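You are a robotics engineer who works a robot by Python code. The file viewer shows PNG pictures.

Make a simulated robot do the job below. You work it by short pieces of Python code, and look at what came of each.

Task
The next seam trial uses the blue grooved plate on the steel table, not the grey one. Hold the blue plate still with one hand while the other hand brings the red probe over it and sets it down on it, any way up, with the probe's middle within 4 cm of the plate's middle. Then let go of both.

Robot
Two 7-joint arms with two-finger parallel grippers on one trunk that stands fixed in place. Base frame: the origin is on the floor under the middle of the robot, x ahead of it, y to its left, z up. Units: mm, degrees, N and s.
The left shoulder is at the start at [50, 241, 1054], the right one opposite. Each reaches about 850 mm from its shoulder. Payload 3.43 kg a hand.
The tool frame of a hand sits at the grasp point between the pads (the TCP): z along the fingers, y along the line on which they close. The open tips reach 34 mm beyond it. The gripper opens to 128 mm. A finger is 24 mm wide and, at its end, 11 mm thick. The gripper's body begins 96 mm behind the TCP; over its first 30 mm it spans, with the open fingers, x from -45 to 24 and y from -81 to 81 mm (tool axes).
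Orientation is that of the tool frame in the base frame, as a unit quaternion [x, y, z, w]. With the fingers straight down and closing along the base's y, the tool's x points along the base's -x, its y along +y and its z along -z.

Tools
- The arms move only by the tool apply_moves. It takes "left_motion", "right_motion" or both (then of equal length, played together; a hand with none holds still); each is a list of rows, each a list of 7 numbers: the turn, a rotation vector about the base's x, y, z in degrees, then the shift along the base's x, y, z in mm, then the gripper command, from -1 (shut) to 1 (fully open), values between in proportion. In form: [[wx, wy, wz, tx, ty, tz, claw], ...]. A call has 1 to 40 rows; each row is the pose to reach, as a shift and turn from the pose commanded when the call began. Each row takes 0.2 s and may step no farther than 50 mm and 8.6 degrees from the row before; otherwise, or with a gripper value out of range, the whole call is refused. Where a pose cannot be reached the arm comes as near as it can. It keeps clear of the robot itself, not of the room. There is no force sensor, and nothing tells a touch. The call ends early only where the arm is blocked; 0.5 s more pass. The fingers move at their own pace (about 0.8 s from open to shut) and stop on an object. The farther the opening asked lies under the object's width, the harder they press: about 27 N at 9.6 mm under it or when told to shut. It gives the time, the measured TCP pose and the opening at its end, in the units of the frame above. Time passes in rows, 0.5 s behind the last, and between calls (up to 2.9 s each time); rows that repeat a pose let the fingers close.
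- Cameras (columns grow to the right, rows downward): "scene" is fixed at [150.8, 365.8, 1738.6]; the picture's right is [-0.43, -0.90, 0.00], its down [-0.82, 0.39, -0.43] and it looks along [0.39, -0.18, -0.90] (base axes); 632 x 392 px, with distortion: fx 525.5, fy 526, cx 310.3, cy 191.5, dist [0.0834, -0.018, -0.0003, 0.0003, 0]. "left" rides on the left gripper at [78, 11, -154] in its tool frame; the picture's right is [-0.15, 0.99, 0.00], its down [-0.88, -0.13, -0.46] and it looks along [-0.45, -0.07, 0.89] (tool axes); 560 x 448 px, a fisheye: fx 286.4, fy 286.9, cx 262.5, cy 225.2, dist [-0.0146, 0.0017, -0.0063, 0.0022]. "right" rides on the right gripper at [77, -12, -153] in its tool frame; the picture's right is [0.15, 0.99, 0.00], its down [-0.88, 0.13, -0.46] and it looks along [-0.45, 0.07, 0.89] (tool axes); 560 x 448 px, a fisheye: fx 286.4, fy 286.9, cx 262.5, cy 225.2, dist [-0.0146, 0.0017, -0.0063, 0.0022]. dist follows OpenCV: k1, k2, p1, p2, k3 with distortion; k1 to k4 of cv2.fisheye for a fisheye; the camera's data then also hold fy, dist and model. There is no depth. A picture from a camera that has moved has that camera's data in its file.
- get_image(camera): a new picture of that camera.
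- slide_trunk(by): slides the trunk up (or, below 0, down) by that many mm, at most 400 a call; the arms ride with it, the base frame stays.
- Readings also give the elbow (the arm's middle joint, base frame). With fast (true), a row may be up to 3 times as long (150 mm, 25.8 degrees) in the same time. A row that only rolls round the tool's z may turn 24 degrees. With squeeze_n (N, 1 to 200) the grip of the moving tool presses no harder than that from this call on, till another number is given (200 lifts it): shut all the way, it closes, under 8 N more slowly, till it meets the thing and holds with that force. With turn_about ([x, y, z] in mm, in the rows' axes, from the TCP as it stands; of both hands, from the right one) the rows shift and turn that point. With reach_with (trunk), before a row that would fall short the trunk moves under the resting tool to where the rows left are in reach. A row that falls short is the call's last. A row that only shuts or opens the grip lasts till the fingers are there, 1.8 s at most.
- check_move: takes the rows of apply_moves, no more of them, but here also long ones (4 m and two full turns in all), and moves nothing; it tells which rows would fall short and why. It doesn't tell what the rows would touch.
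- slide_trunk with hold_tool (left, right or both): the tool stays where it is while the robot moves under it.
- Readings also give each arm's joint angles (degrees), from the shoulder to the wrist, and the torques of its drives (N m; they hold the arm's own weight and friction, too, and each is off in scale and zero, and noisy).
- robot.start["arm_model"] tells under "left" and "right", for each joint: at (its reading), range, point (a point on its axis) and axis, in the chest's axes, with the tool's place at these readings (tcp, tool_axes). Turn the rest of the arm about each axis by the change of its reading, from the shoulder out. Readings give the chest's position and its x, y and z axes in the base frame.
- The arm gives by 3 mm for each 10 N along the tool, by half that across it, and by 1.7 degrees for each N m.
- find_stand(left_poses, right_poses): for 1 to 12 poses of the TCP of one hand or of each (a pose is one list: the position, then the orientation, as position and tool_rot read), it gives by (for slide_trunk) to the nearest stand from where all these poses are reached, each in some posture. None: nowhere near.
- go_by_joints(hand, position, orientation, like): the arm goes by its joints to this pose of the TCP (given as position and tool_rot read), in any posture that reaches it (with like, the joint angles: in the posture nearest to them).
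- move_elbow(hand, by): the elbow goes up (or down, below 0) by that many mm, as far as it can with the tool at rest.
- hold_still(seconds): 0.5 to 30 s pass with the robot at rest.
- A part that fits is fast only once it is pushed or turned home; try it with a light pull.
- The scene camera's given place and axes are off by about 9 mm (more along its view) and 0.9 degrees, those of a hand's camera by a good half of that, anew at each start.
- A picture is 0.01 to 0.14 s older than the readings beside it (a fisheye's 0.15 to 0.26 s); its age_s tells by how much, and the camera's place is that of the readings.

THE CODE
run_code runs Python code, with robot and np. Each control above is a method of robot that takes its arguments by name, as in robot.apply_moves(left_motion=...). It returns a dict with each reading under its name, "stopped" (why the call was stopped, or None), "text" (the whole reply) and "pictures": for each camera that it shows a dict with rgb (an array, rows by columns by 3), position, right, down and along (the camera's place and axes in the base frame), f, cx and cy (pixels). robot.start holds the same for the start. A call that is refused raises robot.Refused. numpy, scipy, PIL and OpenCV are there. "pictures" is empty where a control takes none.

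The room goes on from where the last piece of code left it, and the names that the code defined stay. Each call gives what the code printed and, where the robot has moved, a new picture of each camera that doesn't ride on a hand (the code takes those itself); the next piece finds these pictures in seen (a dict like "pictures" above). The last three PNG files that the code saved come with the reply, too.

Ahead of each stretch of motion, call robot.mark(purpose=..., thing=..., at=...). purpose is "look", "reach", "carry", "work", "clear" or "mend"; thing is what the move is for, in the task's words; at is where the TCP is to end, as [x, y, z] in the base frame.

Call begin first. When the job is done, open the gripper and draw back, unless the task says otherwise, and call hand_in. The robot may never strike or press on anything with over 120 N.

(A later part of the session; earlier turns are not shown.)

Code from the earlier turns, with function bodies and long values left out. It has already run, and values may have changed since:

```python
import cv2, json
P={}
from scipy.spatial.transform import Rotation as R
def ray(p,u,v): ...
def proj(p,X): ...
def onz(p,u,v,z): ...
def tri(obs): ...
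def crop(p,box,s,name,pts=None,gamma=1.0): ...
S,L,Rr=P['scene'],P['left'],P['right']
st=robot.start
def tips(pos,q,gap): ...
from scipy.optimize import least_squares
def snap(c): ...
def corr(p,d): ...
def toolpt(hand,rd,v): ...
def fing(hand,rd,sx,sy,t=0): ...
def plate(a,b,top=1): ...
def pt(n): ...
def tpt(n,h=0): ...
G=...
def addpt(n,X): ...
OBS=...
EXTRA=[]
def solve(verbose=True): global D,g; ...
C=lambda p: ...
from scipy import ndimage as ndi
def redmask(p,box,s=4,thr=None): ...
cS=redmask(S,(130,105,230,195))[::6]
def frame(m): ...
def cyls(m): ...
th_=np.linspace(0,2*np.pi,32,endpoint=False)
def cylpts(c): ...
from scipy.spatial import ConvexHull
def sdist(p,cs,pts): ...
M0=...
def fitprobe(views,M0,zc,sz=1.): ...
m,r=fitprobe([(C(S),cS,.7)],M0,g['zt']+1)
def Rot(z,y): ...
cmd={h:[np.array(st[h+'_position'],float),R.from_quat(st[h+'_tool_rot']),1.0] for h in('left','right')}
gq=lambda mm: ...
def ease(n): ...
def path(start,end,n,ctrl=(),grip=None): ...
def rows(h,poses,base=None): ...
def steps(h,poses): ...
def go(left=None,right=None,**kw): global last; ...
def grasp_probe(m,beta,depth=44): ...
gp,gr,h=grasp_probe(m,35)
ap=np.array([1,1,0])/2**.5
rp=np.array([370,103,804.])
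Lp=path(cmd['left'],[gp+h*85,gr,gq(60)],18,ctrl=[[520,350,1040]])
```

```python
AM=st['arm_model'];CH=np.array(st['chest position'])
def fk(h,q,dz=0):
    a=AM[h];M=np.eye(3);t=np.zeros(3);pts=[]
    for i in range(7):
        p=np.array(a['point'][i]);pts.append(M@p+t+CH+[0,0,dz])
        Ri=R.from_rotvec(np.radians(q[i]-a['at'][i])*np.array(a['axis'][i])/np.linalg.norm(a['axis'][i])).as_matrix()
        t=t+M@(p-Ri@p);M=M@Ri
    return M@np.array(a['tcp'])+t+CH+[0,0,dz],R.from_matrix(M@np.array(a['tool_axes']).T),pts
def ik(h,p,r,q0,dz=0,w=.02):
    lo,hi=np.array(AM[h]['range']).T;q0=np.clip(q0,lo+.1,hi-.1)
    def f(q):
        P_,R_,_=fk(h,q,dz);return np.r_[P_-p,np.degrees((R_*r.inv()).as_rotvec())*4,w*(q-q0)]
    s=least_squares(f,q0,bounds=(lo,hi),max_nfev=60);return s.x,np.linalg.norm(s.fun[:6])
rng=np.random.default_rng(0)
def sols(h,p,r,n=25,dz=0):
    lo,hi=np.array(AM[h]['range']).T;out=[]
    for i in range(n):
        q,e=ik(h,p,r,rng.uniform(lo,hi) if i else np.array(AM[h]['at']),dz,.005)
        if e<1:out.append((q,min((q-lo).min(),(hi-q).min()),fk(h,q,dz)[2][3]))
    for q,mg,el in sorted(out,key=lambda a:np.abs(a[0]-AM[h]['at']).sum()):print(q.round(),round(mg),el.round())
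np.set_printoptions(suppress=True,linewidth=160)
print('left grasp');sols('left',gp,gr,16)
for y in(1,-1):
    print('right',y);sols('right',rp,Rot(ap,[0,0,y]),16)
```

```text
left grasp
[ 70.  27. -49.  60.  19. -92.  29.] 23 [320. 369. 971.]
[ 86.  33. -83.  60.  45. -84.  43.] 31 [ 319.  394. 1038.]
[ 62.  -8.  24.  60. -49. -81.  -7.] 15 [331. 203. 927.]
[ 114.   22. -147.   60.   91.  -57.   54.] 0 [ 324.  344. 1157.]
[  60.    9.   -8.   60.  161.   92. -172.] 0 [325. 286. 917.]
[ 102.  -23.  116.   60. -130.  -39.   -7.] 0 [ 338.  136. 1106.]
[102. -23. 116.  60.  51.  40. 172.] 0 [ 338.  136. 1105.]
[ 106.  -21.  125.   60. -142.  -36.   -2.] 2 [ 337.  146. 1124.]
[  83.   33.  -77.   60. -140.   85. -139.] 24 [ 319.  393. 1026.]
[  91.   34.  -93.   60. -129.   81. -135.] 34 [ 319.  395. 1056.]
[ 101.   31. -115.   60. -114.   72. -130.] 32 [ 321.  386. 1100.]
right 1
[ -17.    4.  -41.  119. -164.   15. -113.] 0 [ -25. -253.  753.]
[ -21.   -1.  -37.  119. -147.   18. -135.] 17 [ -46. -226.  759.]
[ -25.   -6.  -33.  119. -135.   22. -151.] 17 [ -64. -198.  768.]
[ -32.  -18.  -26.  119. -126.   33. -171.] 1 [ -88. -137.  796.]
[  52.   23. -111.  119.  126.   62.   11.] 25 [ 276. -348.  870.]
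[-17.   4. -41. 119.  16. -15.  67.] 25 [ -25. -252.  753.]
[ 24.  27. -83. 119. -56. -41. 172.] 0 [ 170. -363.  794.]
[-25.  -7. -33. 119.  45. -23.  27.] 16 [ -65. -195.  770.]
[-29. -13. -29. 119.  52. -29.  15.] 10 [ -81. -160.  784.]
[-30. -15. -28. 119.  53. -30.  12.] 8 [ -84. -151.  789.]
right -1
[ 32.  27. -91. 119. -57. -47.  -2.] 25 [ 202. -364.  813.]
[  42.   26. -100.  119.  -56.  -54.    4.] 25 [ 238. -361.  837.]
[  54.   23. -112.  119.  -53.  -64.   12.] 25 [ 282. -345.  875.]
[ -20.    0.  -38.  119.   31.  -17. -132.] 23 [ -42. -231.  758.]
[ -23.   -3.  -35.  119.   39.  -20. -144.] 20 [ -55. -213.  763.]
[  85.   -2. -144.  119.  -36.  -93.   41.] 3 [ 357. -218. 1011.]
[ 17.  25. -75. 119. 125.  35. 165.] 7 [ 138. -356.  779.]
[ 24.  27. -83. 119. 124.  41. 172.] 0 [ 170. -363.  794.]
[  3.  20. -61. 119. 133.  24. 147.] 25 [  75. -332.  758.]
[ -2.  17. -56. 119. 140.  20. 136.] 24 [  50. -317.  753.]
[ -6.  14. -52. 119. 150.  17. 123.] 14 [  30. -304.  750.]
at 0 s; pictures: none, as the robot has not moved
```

```python
rr=Rot(ap,[0,0,-1])
qL,e=ik('left',gp+h*85,gr,np.array([90,40,-95,70,55,-85,45.]));print(qL.round(),e)
qR,e=ik('right',rp-ap*65,rr,np.array([36,27,-95,119,-57,-50,0.]));print(qR.round(),e)
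def jpath(hd,q0,q1,n,g0,g1,show=True):
    out=[]
    for s in ease(n):
        q=np.array(q0)*(1-s)+np.array(q1)*s;p,r,pts=fk(hd,q);out.append([p,r,g0+(g1-g0)*s])
        if show:print(p.round(),r.apply([0,0,1]).round(2),'el',pts[3].round(),'wr',pts[5].round())
    return out
Lj=jpath('left',AM['left']['at'],qL,12,1,gq(60));print()
Rj=jpath('right',AM['right']['at'],qR,12,1,gq(56))
Lj=jpath('left',AM['left']['at'],qL,26,1,gq(60),0);Rj=jpath('right',AM['right']['at'],qR,26,1,gq(56),0)
print(steps('left',Lj),steps('right',Rj))
print(robot.check_move(left_motion=rows('left',Lj+[[gp,gr,0]]))['text'])
print(robot.check_move(right_motion=rows('right',Rj+[[rp,rr,0]]))['text'])
```

```text
[ 98.  35. -92.  73.  54. -92.  50.] 0.0013143994837600539
[ 32.  36. -99. 128. -65. -52.   2.] 0.0022304913912653845
[ 342.  430. 1022.] [ 0.04 -0.03 -1.  ] el [  53.  521. 1187.] wr [ 333.  437. 1258.]
[ 349.  461. 1002.] [ 0.08 -0.07 -0.99] el [  46.  534. 1156.] wr [ 330.  478. 1237.]
[360. 487. 971.] [ 0.12 -0.11 -0.99] el [  46.  544. 1118.] wr [ 333.  514. 1204.]
[378. 502. 930.] [ 0.13 -0.15 -0.98] el [  59.  550. 1078.] wr [ 347.  537. 1161.]
[406. 499. 887.] [ 0.13 -0.17 -0.98] el [  85.  549. 1041.] wr [ 375.  539. 1118.]
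[443. 481. 851.] [ 0.12 -0.15 -0.98] el [ 123.  540. 1013.] wr [ 415.  517. 1082.]
[485. 453. 828.] [ 0.11 -0.09 -0.99] el [ 168.  523. 1001.] wr [ 459.  475. 1062.]
[529. 424. 823.] [ 0.13  0.01 -0.99] el [ 213.  500. 1004.] wr [ 498.  420. 1057.]
[571. 398. 836.] [ 0.18  0.15 -0.97] el [ 252.  473. 1019.] wr [ 528.  362. 1065.]
[608. 378. 863.] [ 0.26  0.3  -0.92] el [ 282.  446. 1043.] wr [ 547.  308. 1080.]
[638. 365. 899.] [ 0.34  0.42 -0.84] el [ 302.  422. 1068.] wr [ 557.  265. 1097.]
[658. 355. 933.] [ 0.41  0.51 -0.75] el [ 313.  402. 1089.] wr [ 561.  234. 1111.]

[ 374.    7. 1039.] [-0.06  0.12 -0.99] el [ 337. -295. 1161.] wr [ 387.  -21. 1273.]
[ 373.   39. 1003.] [-0.13  0.27 -0.95] el [ 344. -304. 1131.] wr [ 403.  -25. 1228.]
[366.  76. 966.] [-0.2   0.45 -0.87] el [ 349. -314. 1095.] wr [ 414.  -31. 1172.]
[355. 111. 936.] [-0.26  0.63 -0.73] el [ 349. -326. 1054.] wr [ 416.  -38. 1108.]
[343. 141. 913.] [-0.27  0.79 -0.55] el [ 342. -338. 1011.] wr [ 406.  -46. 1042.]
[333. 161. 898.] [-0.22  0.91 -0.34] el [ 328. -350.  969.] wr [384. -55. 978.]
[328. 167. 887.] [-0.09  0.98 -0.15] el [ 308. -363.  930.] wr [350. -65. 922.]
[328. 159. 875.] [ 0.08  1.   -0.  ] el [ 283. -374.  897.] wr [309. -76. 876.]
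[331. 140. 860.] [0.28 0.96 0.07] el [ 255. -385.  870.] wr [265. -86. 842.]
[332. 112. 841.] [0.47 0.88 0.08] el [ 228. -395.  851.] wr [222. -96. 821.]
[329.  83. 821.] [0.61 0.79 0.05] el [ 204. -402.  837.] wr [ 185. -104.  809.]
[324.  57. 804.] [ 0.71  0.71 -0.  ] el [ 185. -408.  829.] wr [ 157. -110.  804.]
(np.float64(25.8), np.float64(4.8)) (np.float64(24.0), np.float64(10.8))
left hand would fall short: row 26, 27 (row 26: joint 1, 2 at its end (1 is at the shoulder); short by 19.0 mm and 4.0 degrees; another posture of the arm reaches the last pose; with reach_with the robot looks for a place from which the rows are in reach)
right hand would fall short: row 22, 23, 24, 25, 26, 27 (row 22: the arm would meet the robot's body; short by 6.0 mm and 125.0 degrees; another posture of the arm reaches the last pose; with reach_with the robot looks for a place from which the rows are in reach)
at 0 s; pictures: scene
```

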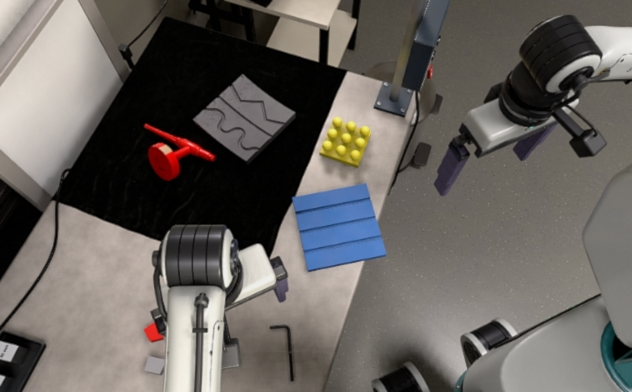

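```python
def wpath(start,end,n,wctrl,rw=lambda s:s):
    p0,r0,g0=start;p1,r1,g1=end;w0=p0-r0.apply([0,0,236]);w1=p1-r1.apply([0,0,236]);rv=(r1*r0.inv()).as_rotvec();out=[]
    for s in ease(n):
        w=w0*(1-s)**2+2*s*(1-s)*np.array(wctrl)+w1*s*s;r=R.from_rotvec(rv*rw(s))*r0
        out.append([w+r.apply([0,0,236]),r,g0+(g1-g0)*s])
    return out
for ang in(50,60):
  a_=np.array([np.cos(np.radians(ang)),np.sin(np.radians(ang)),0])
  for y in(-1,1):
    r_=Rot(a_,[0,0,y])
    for wc in([400,-200,1050],[300,-130,1050]):
        Rp=wpath(cmd['right'],[rp-a_*60,r_,gq(56)],24,wc)
        print(ang,y,wc,steps('right',Rp),robot.check_move(right_motion=rows('right',Rp+[[rp,r_,0]]))['text'][:150])
q0=np.array(AM['left']['at'])
for back in(85,130,170):
  for like in([90,40,-95,70,55,-85,45.],[120,35,-125,80,75,-70,55.],[60,40,-50,80,20,-100,30.]):
    q,e=ik('left',gp+h*back,gr,np.array(like))
    pp=np.array([fk('left',q0+(q-q0)*s)[0] for s in np.linspace(0,1,21)])
    print(back,q.round(),round(e,1),pp[-1].round(),'lowest',pp[pp[:,2].argmin()].round())
```

```text
50 -1 [400, -200, 1050] (np.float64(29.4), np.float64(7.9)) right hand would fall short: row 15, 16, 17, 18, 19, 20, 21, 22, 23, 24, 25 (row 15: joint 5 at its end (1 is at the shoulder); short by 14.0 mm and 6
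50 -1 [300, -130, 1050] (np.float64(22.9), np.float64(7.9)) right hand would fall short: row 15, 16, 17, 18, 19, 20, 21, 22, 23, 24, 25 (row 15: joint 5 at its end (1 is at the shoulder); short by 6.0 mm and 3.
50 1 [400, -200, 1050] (np.float64(18.1), np.float64(5.0)) right hand would fall short: row 24, 25 (row 24: the arm would meet the robot's body; short by 8.0 mm and 2.0 degrees; another posture of the arm reac
50 1 [300, -130, 1050] (np.float64(18.2), np.float64(5.0)) right hand would fall short: row 23, 24, 25 (row 23: the arm would meet the robot's body; short by 6.0 mm and 3.0 degrees; another posture of the arm 
60 -1 [400, -200, 1050] (np.float64(28.3), np.float64(8.3)) right hand would fall short: row 15, 16, 17, 18, 19, 20, 21, 22, 23, 24, 25 (row 15: joint 5 at its end (1 is at the shoulder); short by 16.0 mm and 7
60 -1 [300, -130, 1050] (np.float64(22.0), np.float64(8.3)) right hand would fall short: row 15, 16, 17, 18, 19, 20, 21, 22, 23, 24, 25 (row 15: joint 5 at its end (1 is at the shoulder); short by 16.0 mm and 8
60 1 [400, -200, 1050] (np.float64(17.9), np.float64(4.9)) every row is in reach
60 1 [300, -130, 1050] (np.float64(18.3), np.float64(4.9)) every row is in reach
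85 [ 98.  35. -92.  73.  54. -92.  50.] 0.0 [658. 355. 933.] lowest [527. 425. 823.]
85 [ 117.   29. -127.   73.   77.  -76.   57.] 0.0 [658. 355. 933.] lowest [530. 336. 798.]
85 [  73.   28.  -48.   73.   20. -106.   32.] 0.0 [658. 355. 933.] lowest [531. 492. 842.]
130 [101.  35. -91.  77.  56. -98.  52.] 0.0 [640. 332. 967.] lowest [499. 423. 847.]
130 [ 121.   29. -125.   77.   79.  -81.   59.] 0.0 [640. 332. 967.] lowest [507. 331. 828.]
130 [  76.   26.  -48.   77.   21. -113.   32.] 0.0 [640. 332. 967.] lowest [502. 492. 861.]
170 [ 104.   33.  -90.   80.   58. -103.   53.] 0.0 [623. 312. 997.] lowest [474. 425. 866.]
170 [ 125.   28. -124.   80.   82.  -85.   60.] 0.0 [623. 312. 997.] lowest [485. 335. 852.]
170 [  86.   29.  -61.   80.   35. -115.   41.] 0.0 [623. 312. 997.] lowest [493. 459. 873.]
at 0 s; pictures: scene
```

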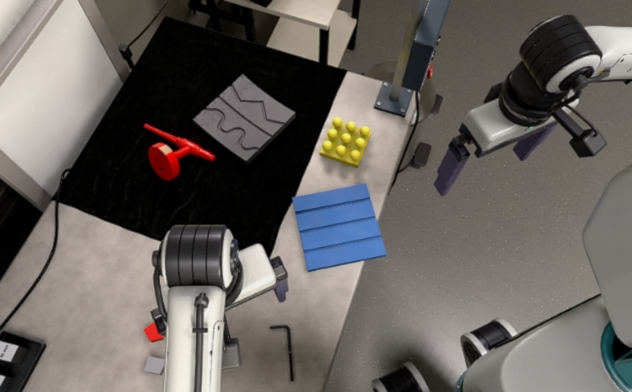

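```python
ap=np.array([.5,.8660,0]);rr=Rot(ap,[0,0,1]);rp=np.array([370.3,101.1,804.])
Rp=wpath(cmd['right'],[rp-ap*55,rr,gq(56)],17,[340,-160,1050])
print(steps('right',Rp))
for p,r,_ in Rp[::2]:
    t=tips(p,r.as_quat(),128);print(p.round(),'max x+y',round(t[:,:2].sum(1).max()),'min z',round(t[:,2].min()))
ck=robot.check_move(right_motion=rows('right',Rp+[[rp,rr,0]]))['text'];print(ck)
if 'every row' in ck:
    robot.mark(purpose='reach',thing='blue grooved plate',at=rp.tolist())
    go(right=Rp);rd1=last
    R1=snap('right');S1=snap('scene');L1=snap('left')
    crop(R1,(0,0,560,448),2,'a.png',proj(C(R1),[plate(a,b,t)(g) for a in(-1,1) for b in(-1,1) for t in(0,1)]))
    crop(R1,(200,130,380,290),6,'b.png',proj(C(R1),[plate(a,b,t)(g) for a in(-1,1) for b in(-1,1) for t in(0,1)]))
```

```text
(np.float64(25.2), np.float64(6.9))
[ 373.  -14. 1052.] max x+y 449 min z 1014
[ 376.   -5. 1008.] max x+y 468 min z 960
[379.   8. 960.] max x+y 489 min z 899
[380.  23. 915.] max x+y 507 min z 843
[379.  38. 878.] max x+y 516 min z 799
[374.  49. 850.] max x+y 512 min z 767
[365.  54. 829.] max x+y 494 min z 747
[353.  55. 814.] max x+y 470 min z 735
[343.  53. 804.] max x+y 447 min z 729
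every row is in reach
time_s: 3.9
left_position: [336.7, 403.1, 1031.8]
left_tool_rot: [0.0, 1.0, 0.0, 0.0]
left_finger_gap: 127.6
left_joint angles: [2.2, 118.5, 18.9, 107.5, 124.0, -99.3, 24.7]
left_joint torques: [5.95, 8.88, 4.82, -2.86, -0.01, 0.05, -0.02]
left_elbow: [61.9, 512.3, 1208.0]
right_position: [343.2, 52.8, 804.1]
right_tool_rot: [0.181, 0.683, 0.684, 0.183]
right_finger_gap: 56.2
right_joint angles: [2.2, 36.0, -53.3, 125.0, -164.7, 5.6, -82.9]
right_joint torques: [3.86, 0.93, 2.25, 5.8, 0.04, -0.79, -0.03]
right_elbow: [73.1, -408.1, 793.9]
right joints allow a turn about the tool's z of: [190.0, -80.0]
trunk travel left (down, up): [-225.0, 176.0]
chest position: [-0.2, -0.7, 1054.1]
chest axes: [[1.0, 0.0, 0.0001], [0.0, 1.0, 0.0], [-0.0001, 0.0, 1.0]]
at 4 s; pictures: scene, a.png, b.png
```

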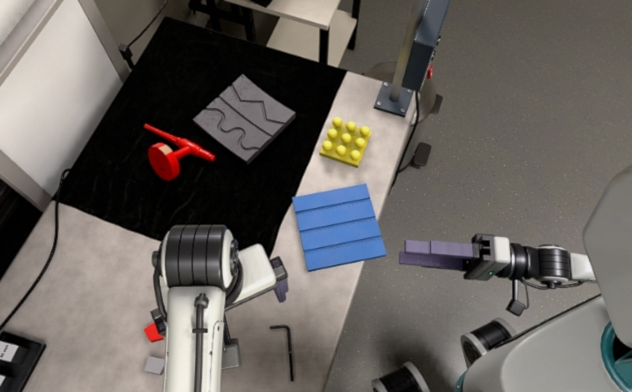

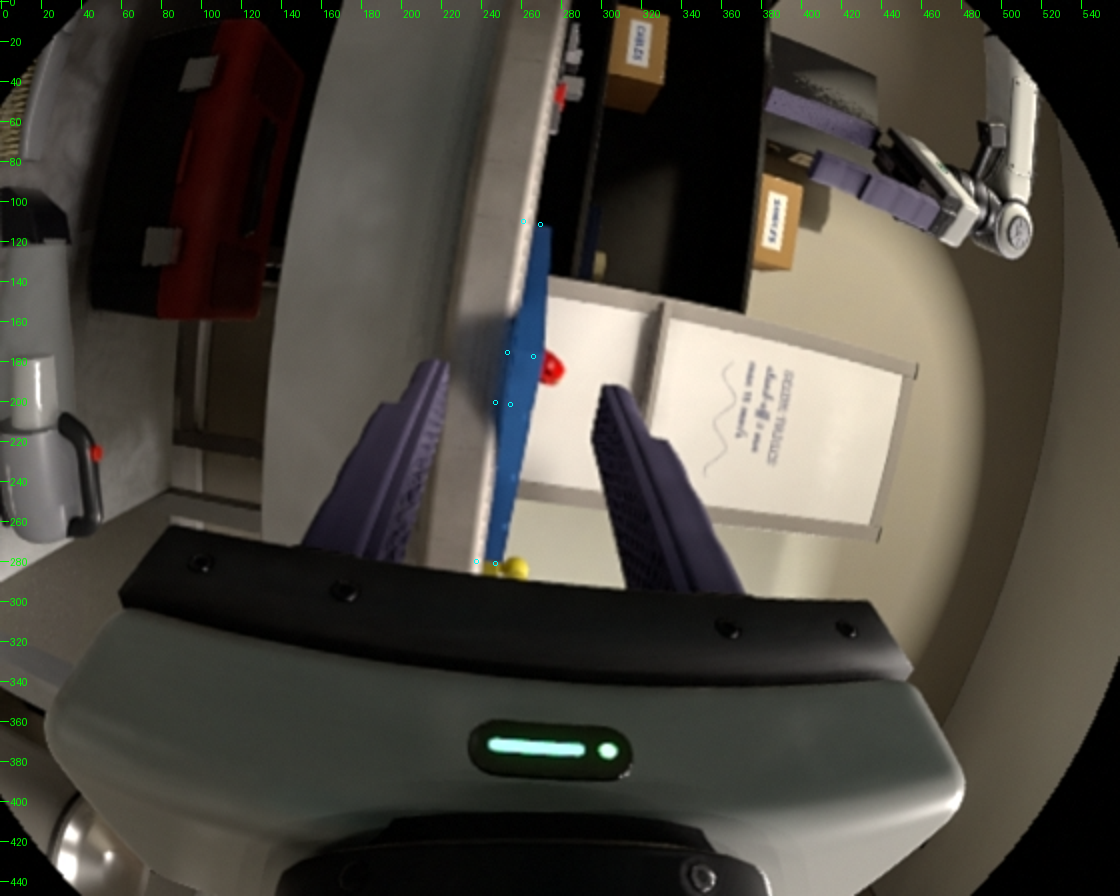

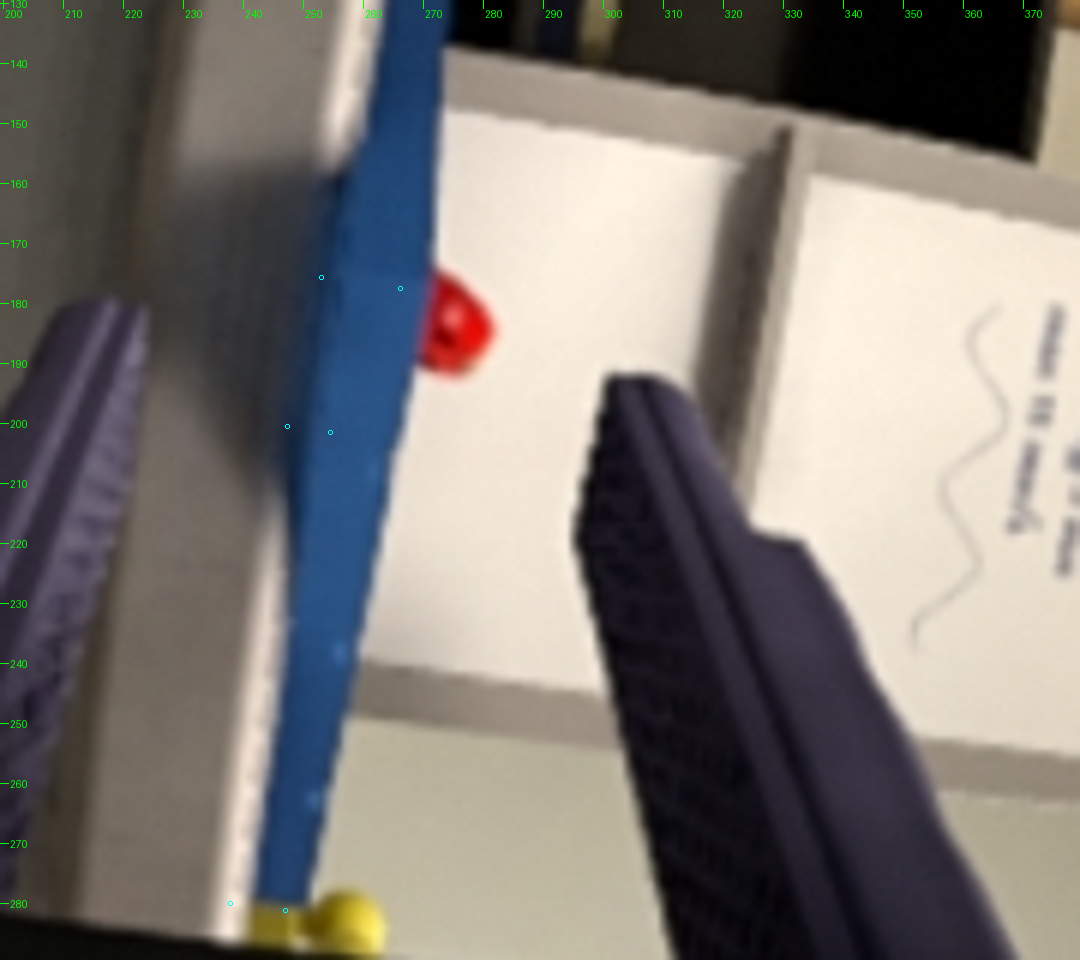

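```python
crop(R1,(240,100,300,200),10,'a.png',gamma=.6)
crop(R1,(215,195,305,295),10,'b.png',gamma=.6)
tr=tips(rd1['right_position'],rd1['right_tool_rot'],rd1['right_finger_gap'])
crop(S1,(360,225,450,280),11,'c.png',proj(C(S1),tr),gamma=.7)
```

```text
at 4 s; pictures: a.png, b.png, c.png
```

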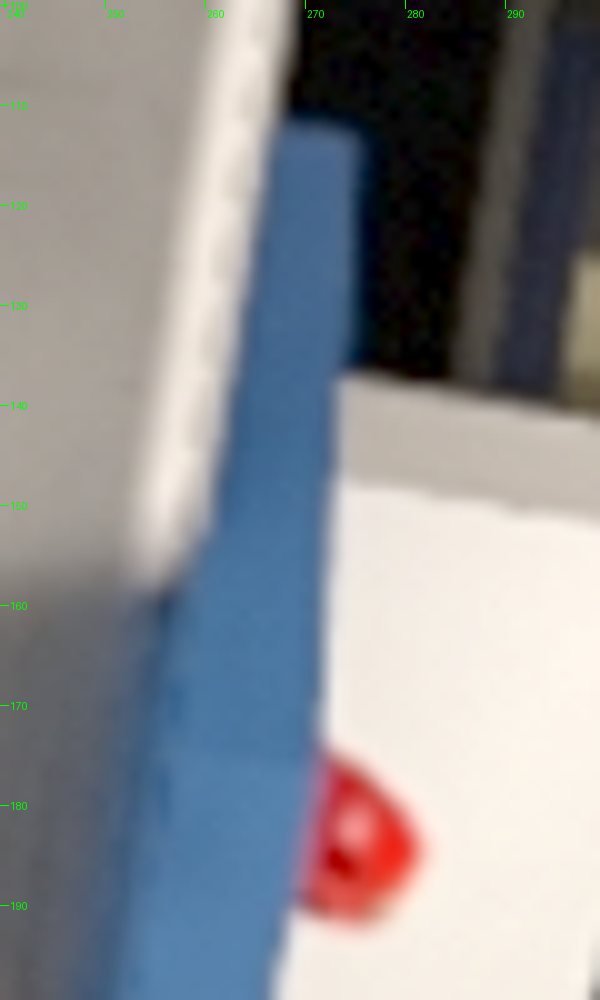

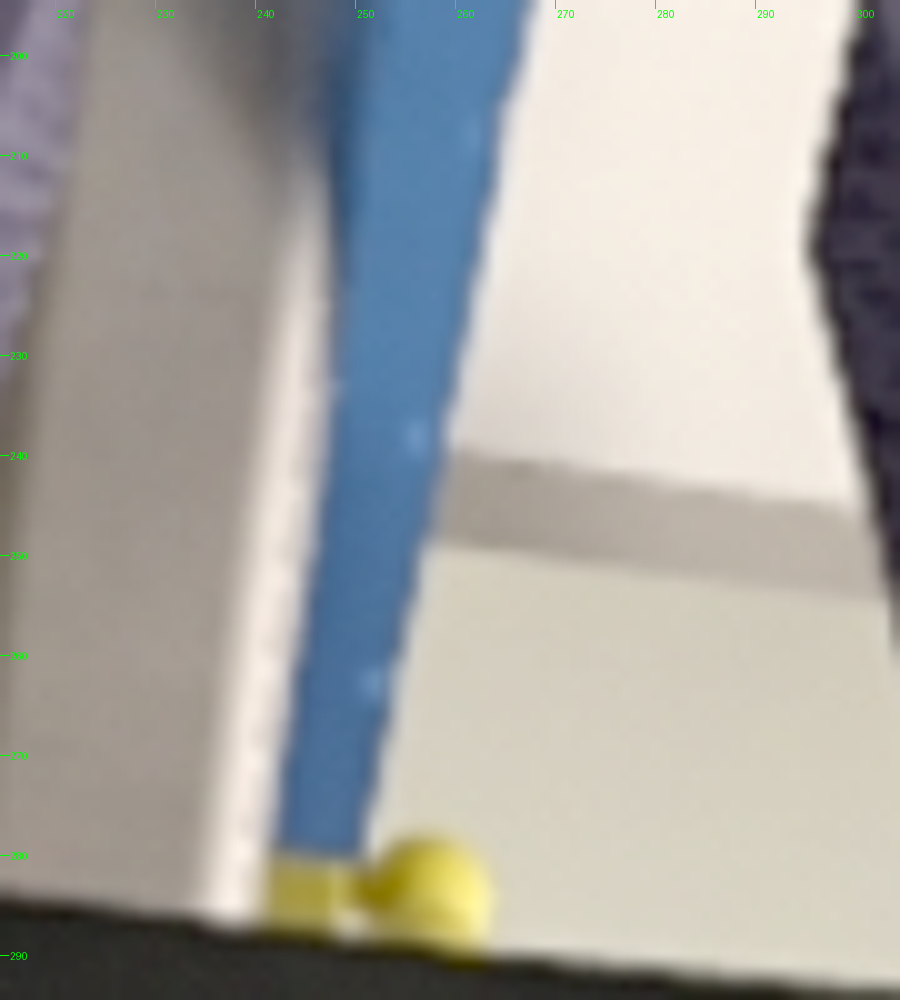

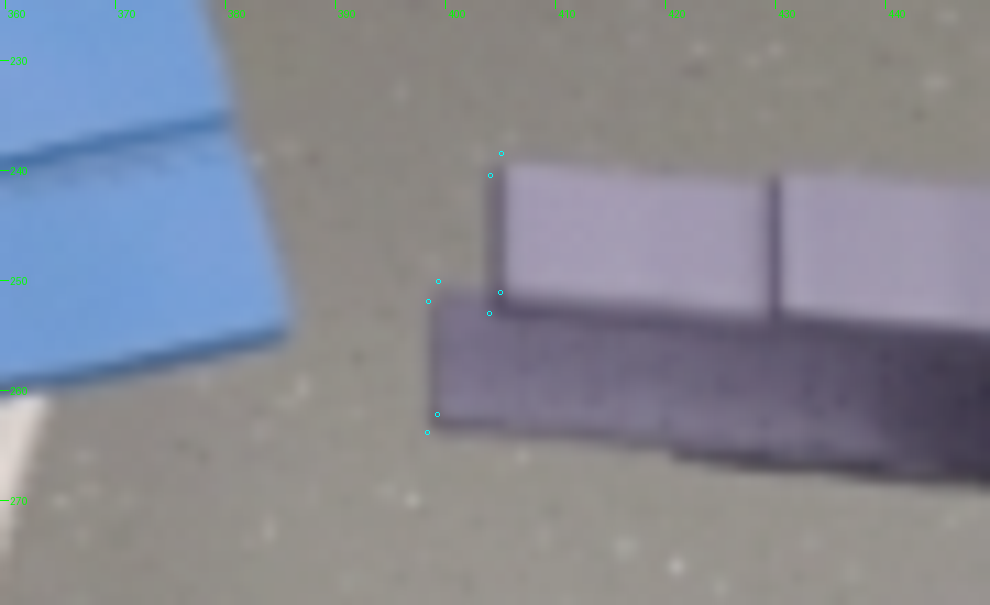

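```python
OBS+=[(R1,plate(-1,-1),271.5,176.3,.6),(R1,plate(-1,-1,0),256.5,174.3,.8),(R1,plate(-1,1),275.7,112.7,.6),(R1,plate(1,-1),250.7,280.5,.6),
(R1,fing('right',rd1,1,1),300.5,192,.8),(R1,fing('right',rd1,-1,1),295,218.5,.8),(R1,fing('right',rd1,1,-1),224.3,181.3,.8),
(S1,fing('right',rd1,1,1),404,253.2,.8),(S1,fing('right',rd1,1,-1),399,262.7,.8),(S1,fing('right',rd1,-1,-1),399.2,250.8,.8)]
solve()
for a,b in[(-1,-1),(-1,1),(1,1),(1,-1)]:print(plate(a,b)(g).round(1))
for uv in [(323,391),(356,283),(363.5,261),(377.5,220),(387,189)]: e=onz(C(S),*uv,g['zt']);print('edge',e.round(),e[:2].sum().round(1))
for uv in [(362,163.5),(399,140),(324,188),(295,209)]: e=onz(C(Rr),*uv,g['zt']);print('edgeR',e.round(),e[:2].sum().round(1))
A=plate(-1,-1,.5)(g);lat=np.array([.866,-.5,0])
rp=A+8*lat+(25.5-34)*ap;print(rp, tips(rp,rr.as_quat(),12)[:,:2].sum(1).max())
Rp=path(cmd['right'],[rp,rr,gq(36)],5)
print(robot.check_move(right_motion=rows('right',Rp))['text'])
```

```text
{'w': (11.1, 0.2), 'tz': (32.9, 0.8), 'px': (455.7, 0.8), 'py': (167.3, 0.6), 'pa': (-13.1, 0.2), 'pw': (149.7, 0.8), 'ph': (148.8, 0.8), 'zt': (800.5, 0.7), 'th': (12.7, 0.7), 'k1x': (324.8, 1.4), 'k1y': (331.7, 1.4), 'k2x': (241.2, 1.3), 'k2y': (360.3, 1.2), 'k3x': (337.4, 1.3), 'k3y': (360.3, 1.2), 'clx': (426.2, 1.6), 'cly': (338.9, 1.4)}
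{'scene': array([-1.86, -3.13, -7.43, -0.52, -0.09, -0.28]), 'left': array([ 0.96, -5.56,  4.  ,  0.19, -0.09,  0.23]), 'right': array([  0.13,   2.27, -11.56,  -0.09,   0.41,   0.06])}
[[-0.1, -0.2], [0.6, -0.7], [0.3, 0.2], [-0.0, 0.3], [1.5, 0.3], [0.9, -0.1], [1.4, 0.8], [1.0, 0.5], [-0.5, 0.0], [-0.5, -0.3], [0.6, -0.9], [0.8, -0.7], [0.4, 0.4], [0.3, 0.8], [-0.1, 0.0], [1.0, 0.3], [-0.3, 0.3], [1.6, 1.4], [1.1, 0.2], [-1.3, 0.5], [1.0, 0.0], [0.2, -1.3], [0.1, -0.0], [-0.7, 0.0], [1.1, -0.2], [-1.1, -0.1], [-0.6, -0.9], [-0.2, 0.2], [-0.7, 0.1], [0.2, 0.3], [-0.8, -0.2], [-1.0, 0.0], [-0.3, -0.3], [-0.5, -0.0], [0.1, -0.5], [0.1, 0.4], [0.7, 1.1], [0.4, 0.6], [-4.4, -1.2], [-0.0, 0.2], [-1.6, -1.1], [-2.0, -0.7], [-1.1, -0.9], [0.0, -0.4], [0.3, -0.9], [0.2, 0.0]]
[365.9 111.8 813.1]
[399.6 256.7 813.1]
[545.4 222.7 813.1]
[511.7  77.9 813.1]
edge [204. 319. 800.] 523.0
edge [343. 185. 800.] 528.3
edge [375. 153. 800.] 527.8
edge [436.  91. 800.] 526.8
edge [486.  43. 800.] 529.0
edgeR [377. 149. 800.] 526.3
edgeR [324. 205. 800.] 528.4
edgeR [429.  96. 800.] 525.0
edgeR [474.  55. 800.] 529.1
[368.56218183 100.47454244 806.79975068] 519.8738426923196
every row is in reach
at 4 s; pictures: scene
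```

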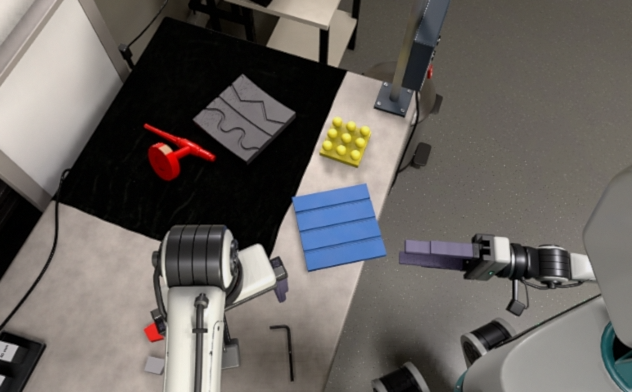

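```python
robot.mark(purpose='reach',thing='blue grooved plate',at=rp.tolist())
go(right=Rp);rd2=last
R2=snap('right');S2=snap('scene')
tr=tips(rd2['right_position'],rd2['right_tool_rot'],rd2['right_finger_gap'])
crop(R2,(210,160,320,260),10,'a.png',proj(C(R2),np.vstack([tr,[plate(-1,-1,t)(g) for t in(0,1)]])),gamma=.6)
crop(S2,(340,215,430,280),11,'b.png',proj(C(S2),tr),gamma=.7)
```

```text
time_s: 5.2
left_position: [336.8, 403.1, 1031.8]
left_tool_rot: [0.0, 1.0, 0.0, 0.0]
left_finger_gap: 127.6
left_joint angles: [2.2, 118.6, 18.9, 107.4, 124.0, -99.3, 24.7]
left_joint torques: [5.84, 9.07, 5.14, -2.88, 0.02, -0.01, -0.05]
left_elbow: [61.9, 512.3, 1208.0]
right_position: [369.8, 101.1, 808.1]
right_tool_rot: [0.182, 0.683, 0.684, 0.183]
right_finger_gap: 35.9
right_joint angles: [6.0, 24.6, -53.4, 118.3, -153.7, 10.9, -96.4]
right_joint torques: [3.88, -1.09, 2.64, 5.76, -0.1, -0.86, -0.06]
right_elbow: [90.8, -355.3, 769.3]
right joints allow a turn about the tool's z of: [90.0, -80.0]
trunk travel left (down, up): [-225.0, 176.0]
chest position: [-0.1, -0.7, 1053.8]
chest axes: [[1.0, 0.0, -0.0001], [0.0, 1.0, 0.0], [0.0001, 0.0, 1.0]]
at 5 s; pictures: scene, a.png, b.png
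```

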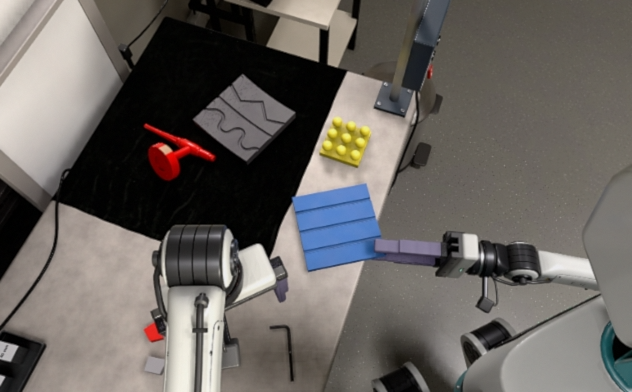

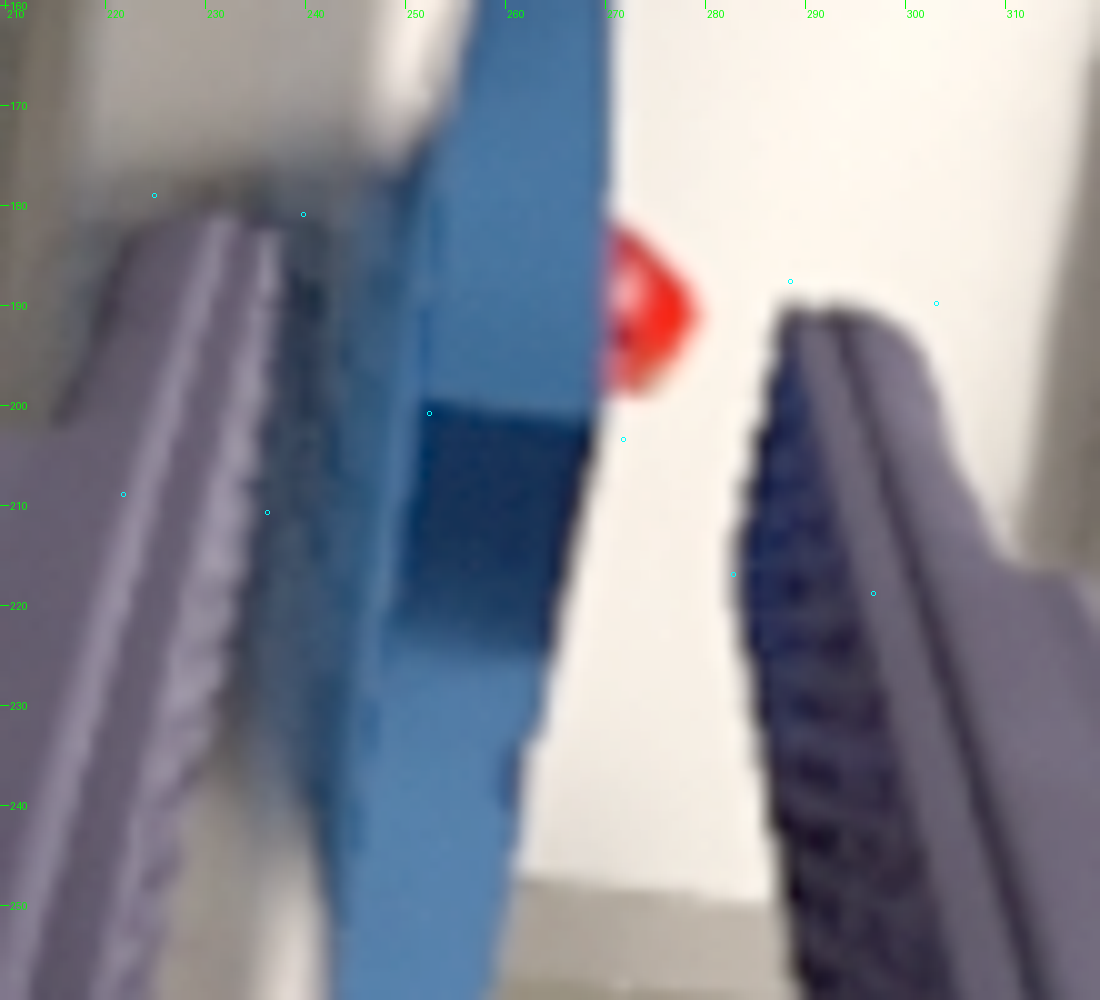

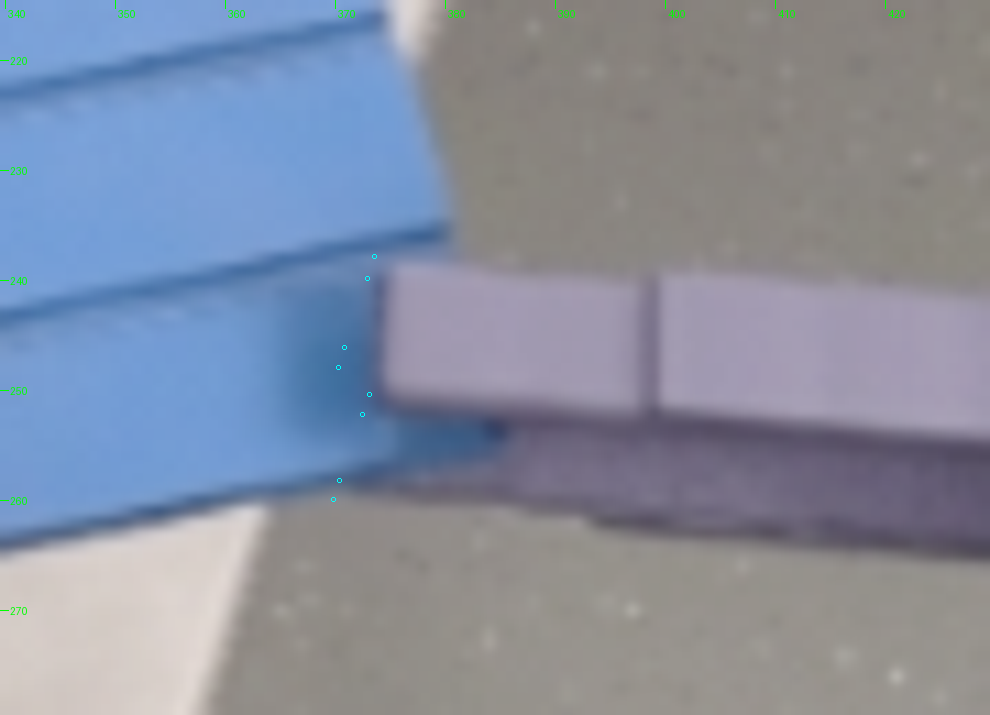

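```python
rp2=rp+[0,0,-1.0]
robot.mark(purpose='work',thing='blue grooved plate',at=rp2.tolist())
go(right=[[rp2,rr,gq(26)],[rp2,rr,-1]],squeeze_n=25);rd3=last
R3=snap('right');S3=snap('scene')
crop(R3,(200,90,330,300),5,'a.png',gamma=.6)
crop(S3,(280,170,400,285),8,'b.png',proj(C(S3),[plate(a,b,1)(g) for a in(-1,1) for b in(-1,1)]))
```

```text
time_s: 6.0
left_position: [336.8, 403.1, 1031.8]
left_tool_rot: [0.0, 1.0, 0.0, 0.0]
left_finger_gap: 127.6
left_joint angles: [2.2, 118.6, 18.9, 107.4, 124.0, -99.3, 24.7]
left_joint torques: [5.7, 8.97, 4.83, -3.14, 0.07, 0.0, -0.04]
left_elbow: [61.9, 512.3, 1208.0]
right_position: [368.9, 100.1, 805.7]
right_tool_rot: [0.183, 0.686, 0.68, 0.183]
right_finger_gap: 12.0
right_joint angles: [5.9, 24.8, -53.2, 118.7, -153.9, 11.7, -96.3]
right_joint torques: [4.09, -0.84, 2.49, 5.93, -0.01, -1.05, -0.09]
right_elbow: [91.7, -355.4, 769.4]
right joints allow a turn about the tool's z of: [90.0, -80.0]
trunk travel left (down, up): [-225.0, 176.0]
chest position: [-0.1, -0.7, 1053.8]
chest axes: [[1.0, 0.0, 0.0], [0.0, 1.0, 0.0], [0.0, 0.0, 1.0]]
at 6 s; pictures: scene, a.png, b.png
```

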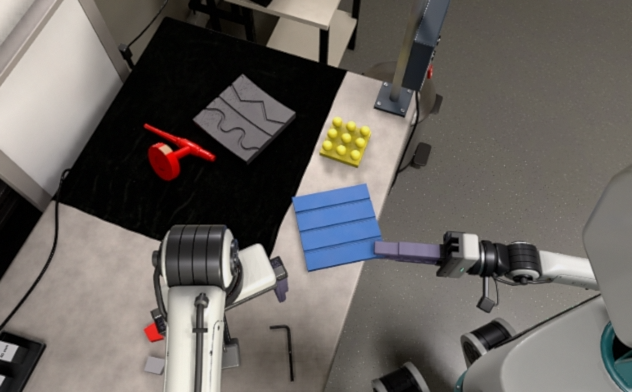

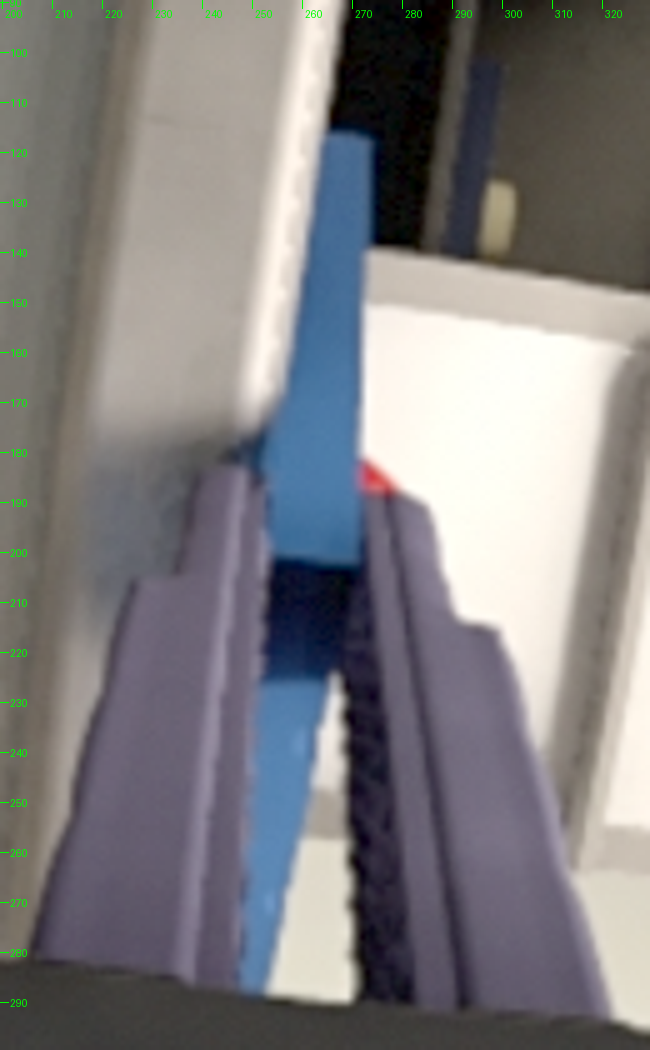

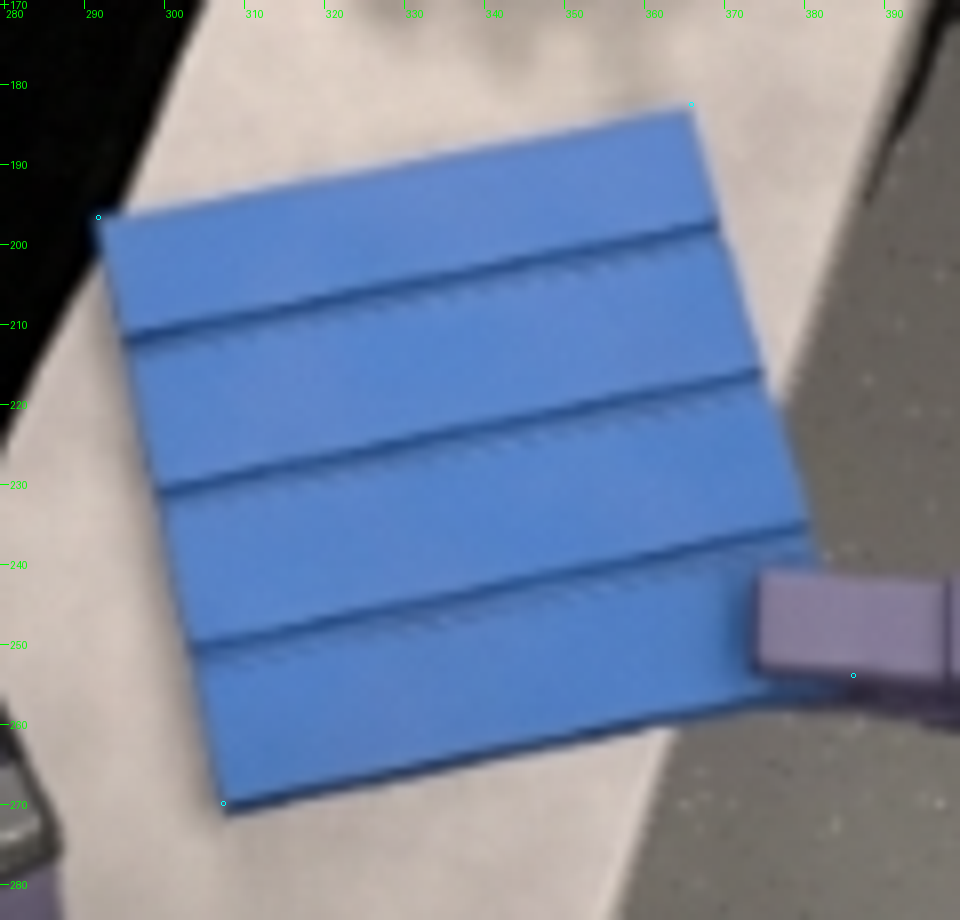

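```python
m,r=fitprobe([(C(S),cS,.7)],M0,g['zt']+1)
gp,gr,h=grasp_probe(m,35)
pre=gp+h*130
qL,e=ik('left',pre,gr,np.array([100,35,-91,77,56,-98,52.]));print(gp.round(),pre.round(),qL.round(),e)
robot.mark(purpose='reach',thing='red probe',at=gp.tolist())
try:
    last=robot.go_by_joints(hand='left',position=pre.tolist(),orientation=gr.as_quat().tolist(),like=qL.tolist());print(last['text'])
    cmd['left']=[pre.copy(),gr,1.0];rd4=last
    L4=snap('left');S4=snap('scene')
    crop(L4,(0,0,560,448),2,'a.png',np.vstack([proj(C(L4),cylpts(c)[::4]) for c in cyls(m)]))
except robot.Refused as ex: print('refused',ex)
```

```text
[692. 398. 871.] [638. 331. 969.] [101.  35. -91.  78.  56. -99.  52.] 0.00011189375126641503
time_s: 10.4
left_position: [638.7, 330.2, 969.1]
left_tool_rot: [-0.118, 0.928, 0.246, 0.254]
left_finger_gap: 127.6
left_joint angles: [100.8, 34.5, -90.3, 77.8, 55.7, -99.0, 51.9]
left_joint torques: [15.39, -0.3, 5.66, -0.47, -0.61, 0.01, -0.08]
left_elbow: [310.2, 403.5, 1104.6]
right_position: [368.9, 100.2, 805.6]
right_tool_rot: [0.182, 0.684, 0.682, 0.182]
right_finger_gap: 11.9
right_joint angles: [5.2, 24.4, -52.7, 118.2, -150.4, 11.2, -100.3]
right_joint torques: [3.72, -1.21, 2.79, 6.12, -0.11, -0.77, -0.09]
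right_elbow: [90.0, -355.8, 766.3]
trunk travel left (down, up): [-225.0, 176.0]
chest position: [0.2, 0.7, 1054.5]
chest axes: [[1.0, 0.0, -0.0001], [0.0, 1.0, 0.0], [0.0001, 0.0, 1.0]]
at 10 s; pictures: scene, a.png
```

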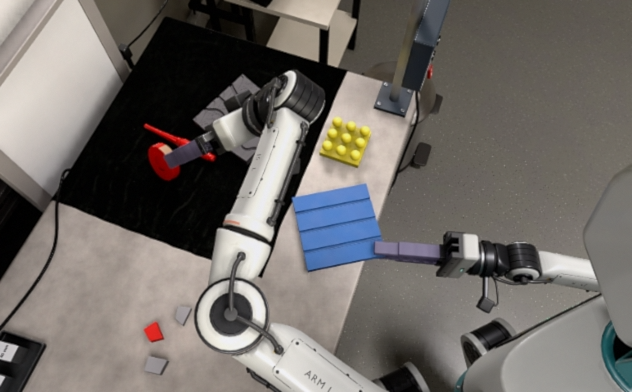

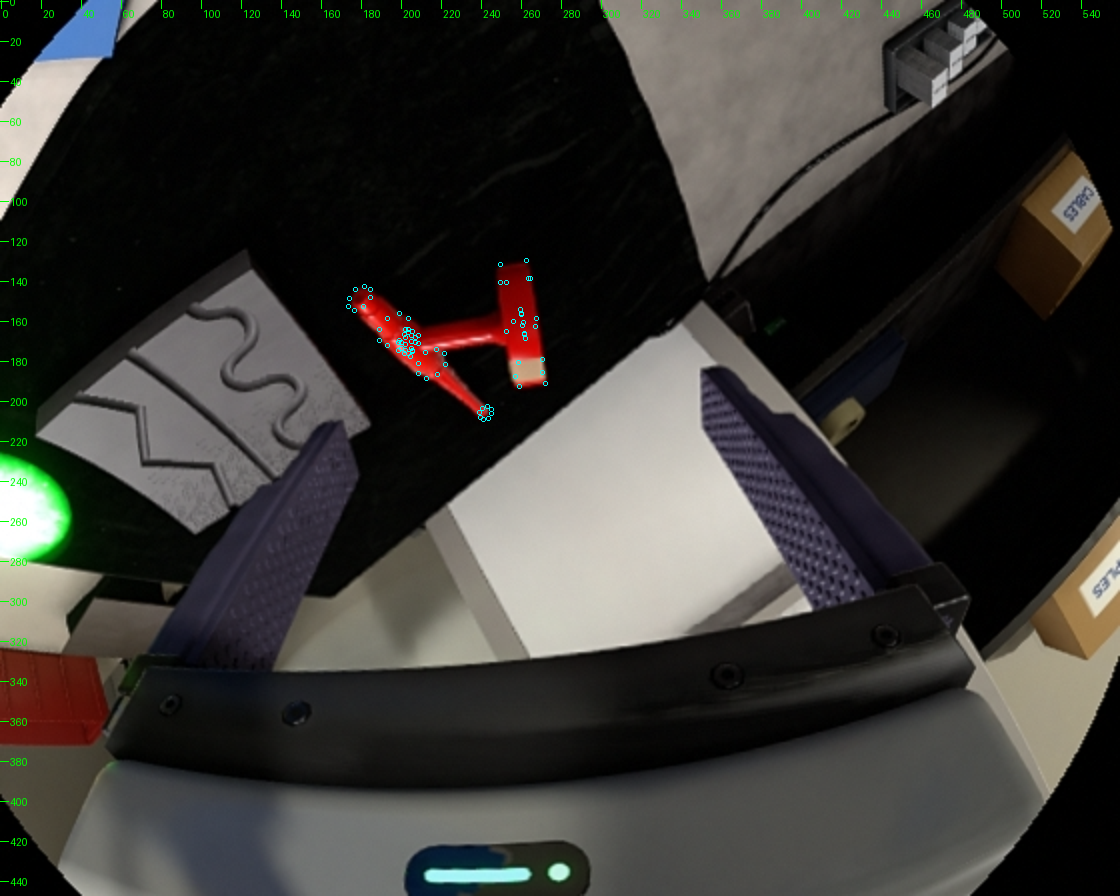

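```python
cL=redmask(L4,(165,120,285,220),thr=45)[::8]
M1={k:(m[k],M0[k][1]) for k in M0};M1['sk']=(-15,8);M1['ro']=(-6,8)
m,r=fitprobe([(C(S),cS,1.),(C(L4),cL,1.)],M1,g['zt']+1,2.)
print({k:round(float(v),1) for k,v in m.items()},r.cost)
for c in cyls(m):print(c[0].round(),c[1].round(),round(c[2],1),'low',cylpts(c)[:,2].min().round(1))
crop(L4,(160,115,290,225),8,'a.png',np.vstack([proj(C(L4),cylpts(c)[::2]) for c in cyls(m)]),gamma=.7)
crop(L4,(160,115,290,225),8,'b.png',gamma=.7)
def middles(m):
    cs=cyls(m);o,e1,e2,e3=frame(m);pts=np.vstack([cylpts(c) for c in cs])
    lo,hi=pts.min(0)-2,pts.max(0)+2;X=np.random.default_rng(1).uniform(lo,hi,(200000,3));ins=np.zeros(len(X),bool)
    for A_,B_,r_ in cs:
        l=np.linalg.norm(B_-A_);a=(B_-A_)/l;s=(X-A_)@a;ins|=(s>0)&(s<l)&(np.linalg.norm(X-A_-np.outer(s,a),axis=1)<r_)
    out={'com':X[ins].mean(0),'aabb':(lo+hi)/2}
    a=(cs[2][1]-cs[2][0]);a/=np.linalg.norm(a)
    for n,E in(('box_stem',np.stack([e1,e2,e3])),('box_rod',np.stack([a,e2,np.cross(a,e2)]))):
        q=pts@E.T;out[n]=((q.min(0)+q.max(0))/2)@E
    return out
mid=middles(m);print({k:v.round() for k,v in mid.items()})
gp,gr,h=grasp_probe(m,35);print(gp,gr.as_quat(),np.degrees((gr*cmd['left'][1].inv()).magnitude()))
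```

```text
{'x': 709.9, 'y': 419.7, 'z': 839.2, 'az': -67.4, 'el': -24.0, 'ro': -7.8, 'sk': -11.8, 'Rd': 35.7, 'T': 17.3, 'Ls': 67.7, 'rs': 8.2, 'Lt': 112.3, 'rt': 5.6, 'b1': 16.9, 'b2': 27.1, 'rb': 11.0, 'Lr': 51.9, 'rr': 7.8} 34.526945319825515
[707. 427. 843.] [713. 412. 836.] 35.7 low 803.1
[710. 420. 839.] [734. 363. 812.] 8.2 low 804.2
[734. 363. 812.] [824. 429. 807.] 5.6 low 801.8
[720. 353. 812.] [755. 379. 811.] 11.0 low 799.7
[692. 332. 814.] [734. 363. 812.] 7.8 low 803.9
{'com': array([721., 403., 830.]), 'aabb': array([750., 386., 837.]), 'box_stem': array([750., 400., 820.]), 'box_rod': array([739., 407., 826.])}
[692.19712827 396.5010283  872.08841826] [-0.121795    0.92706128  0.25183468  0.24960499] 1.1026974743682756
at 10 s; pictures: a.png, b.png
```

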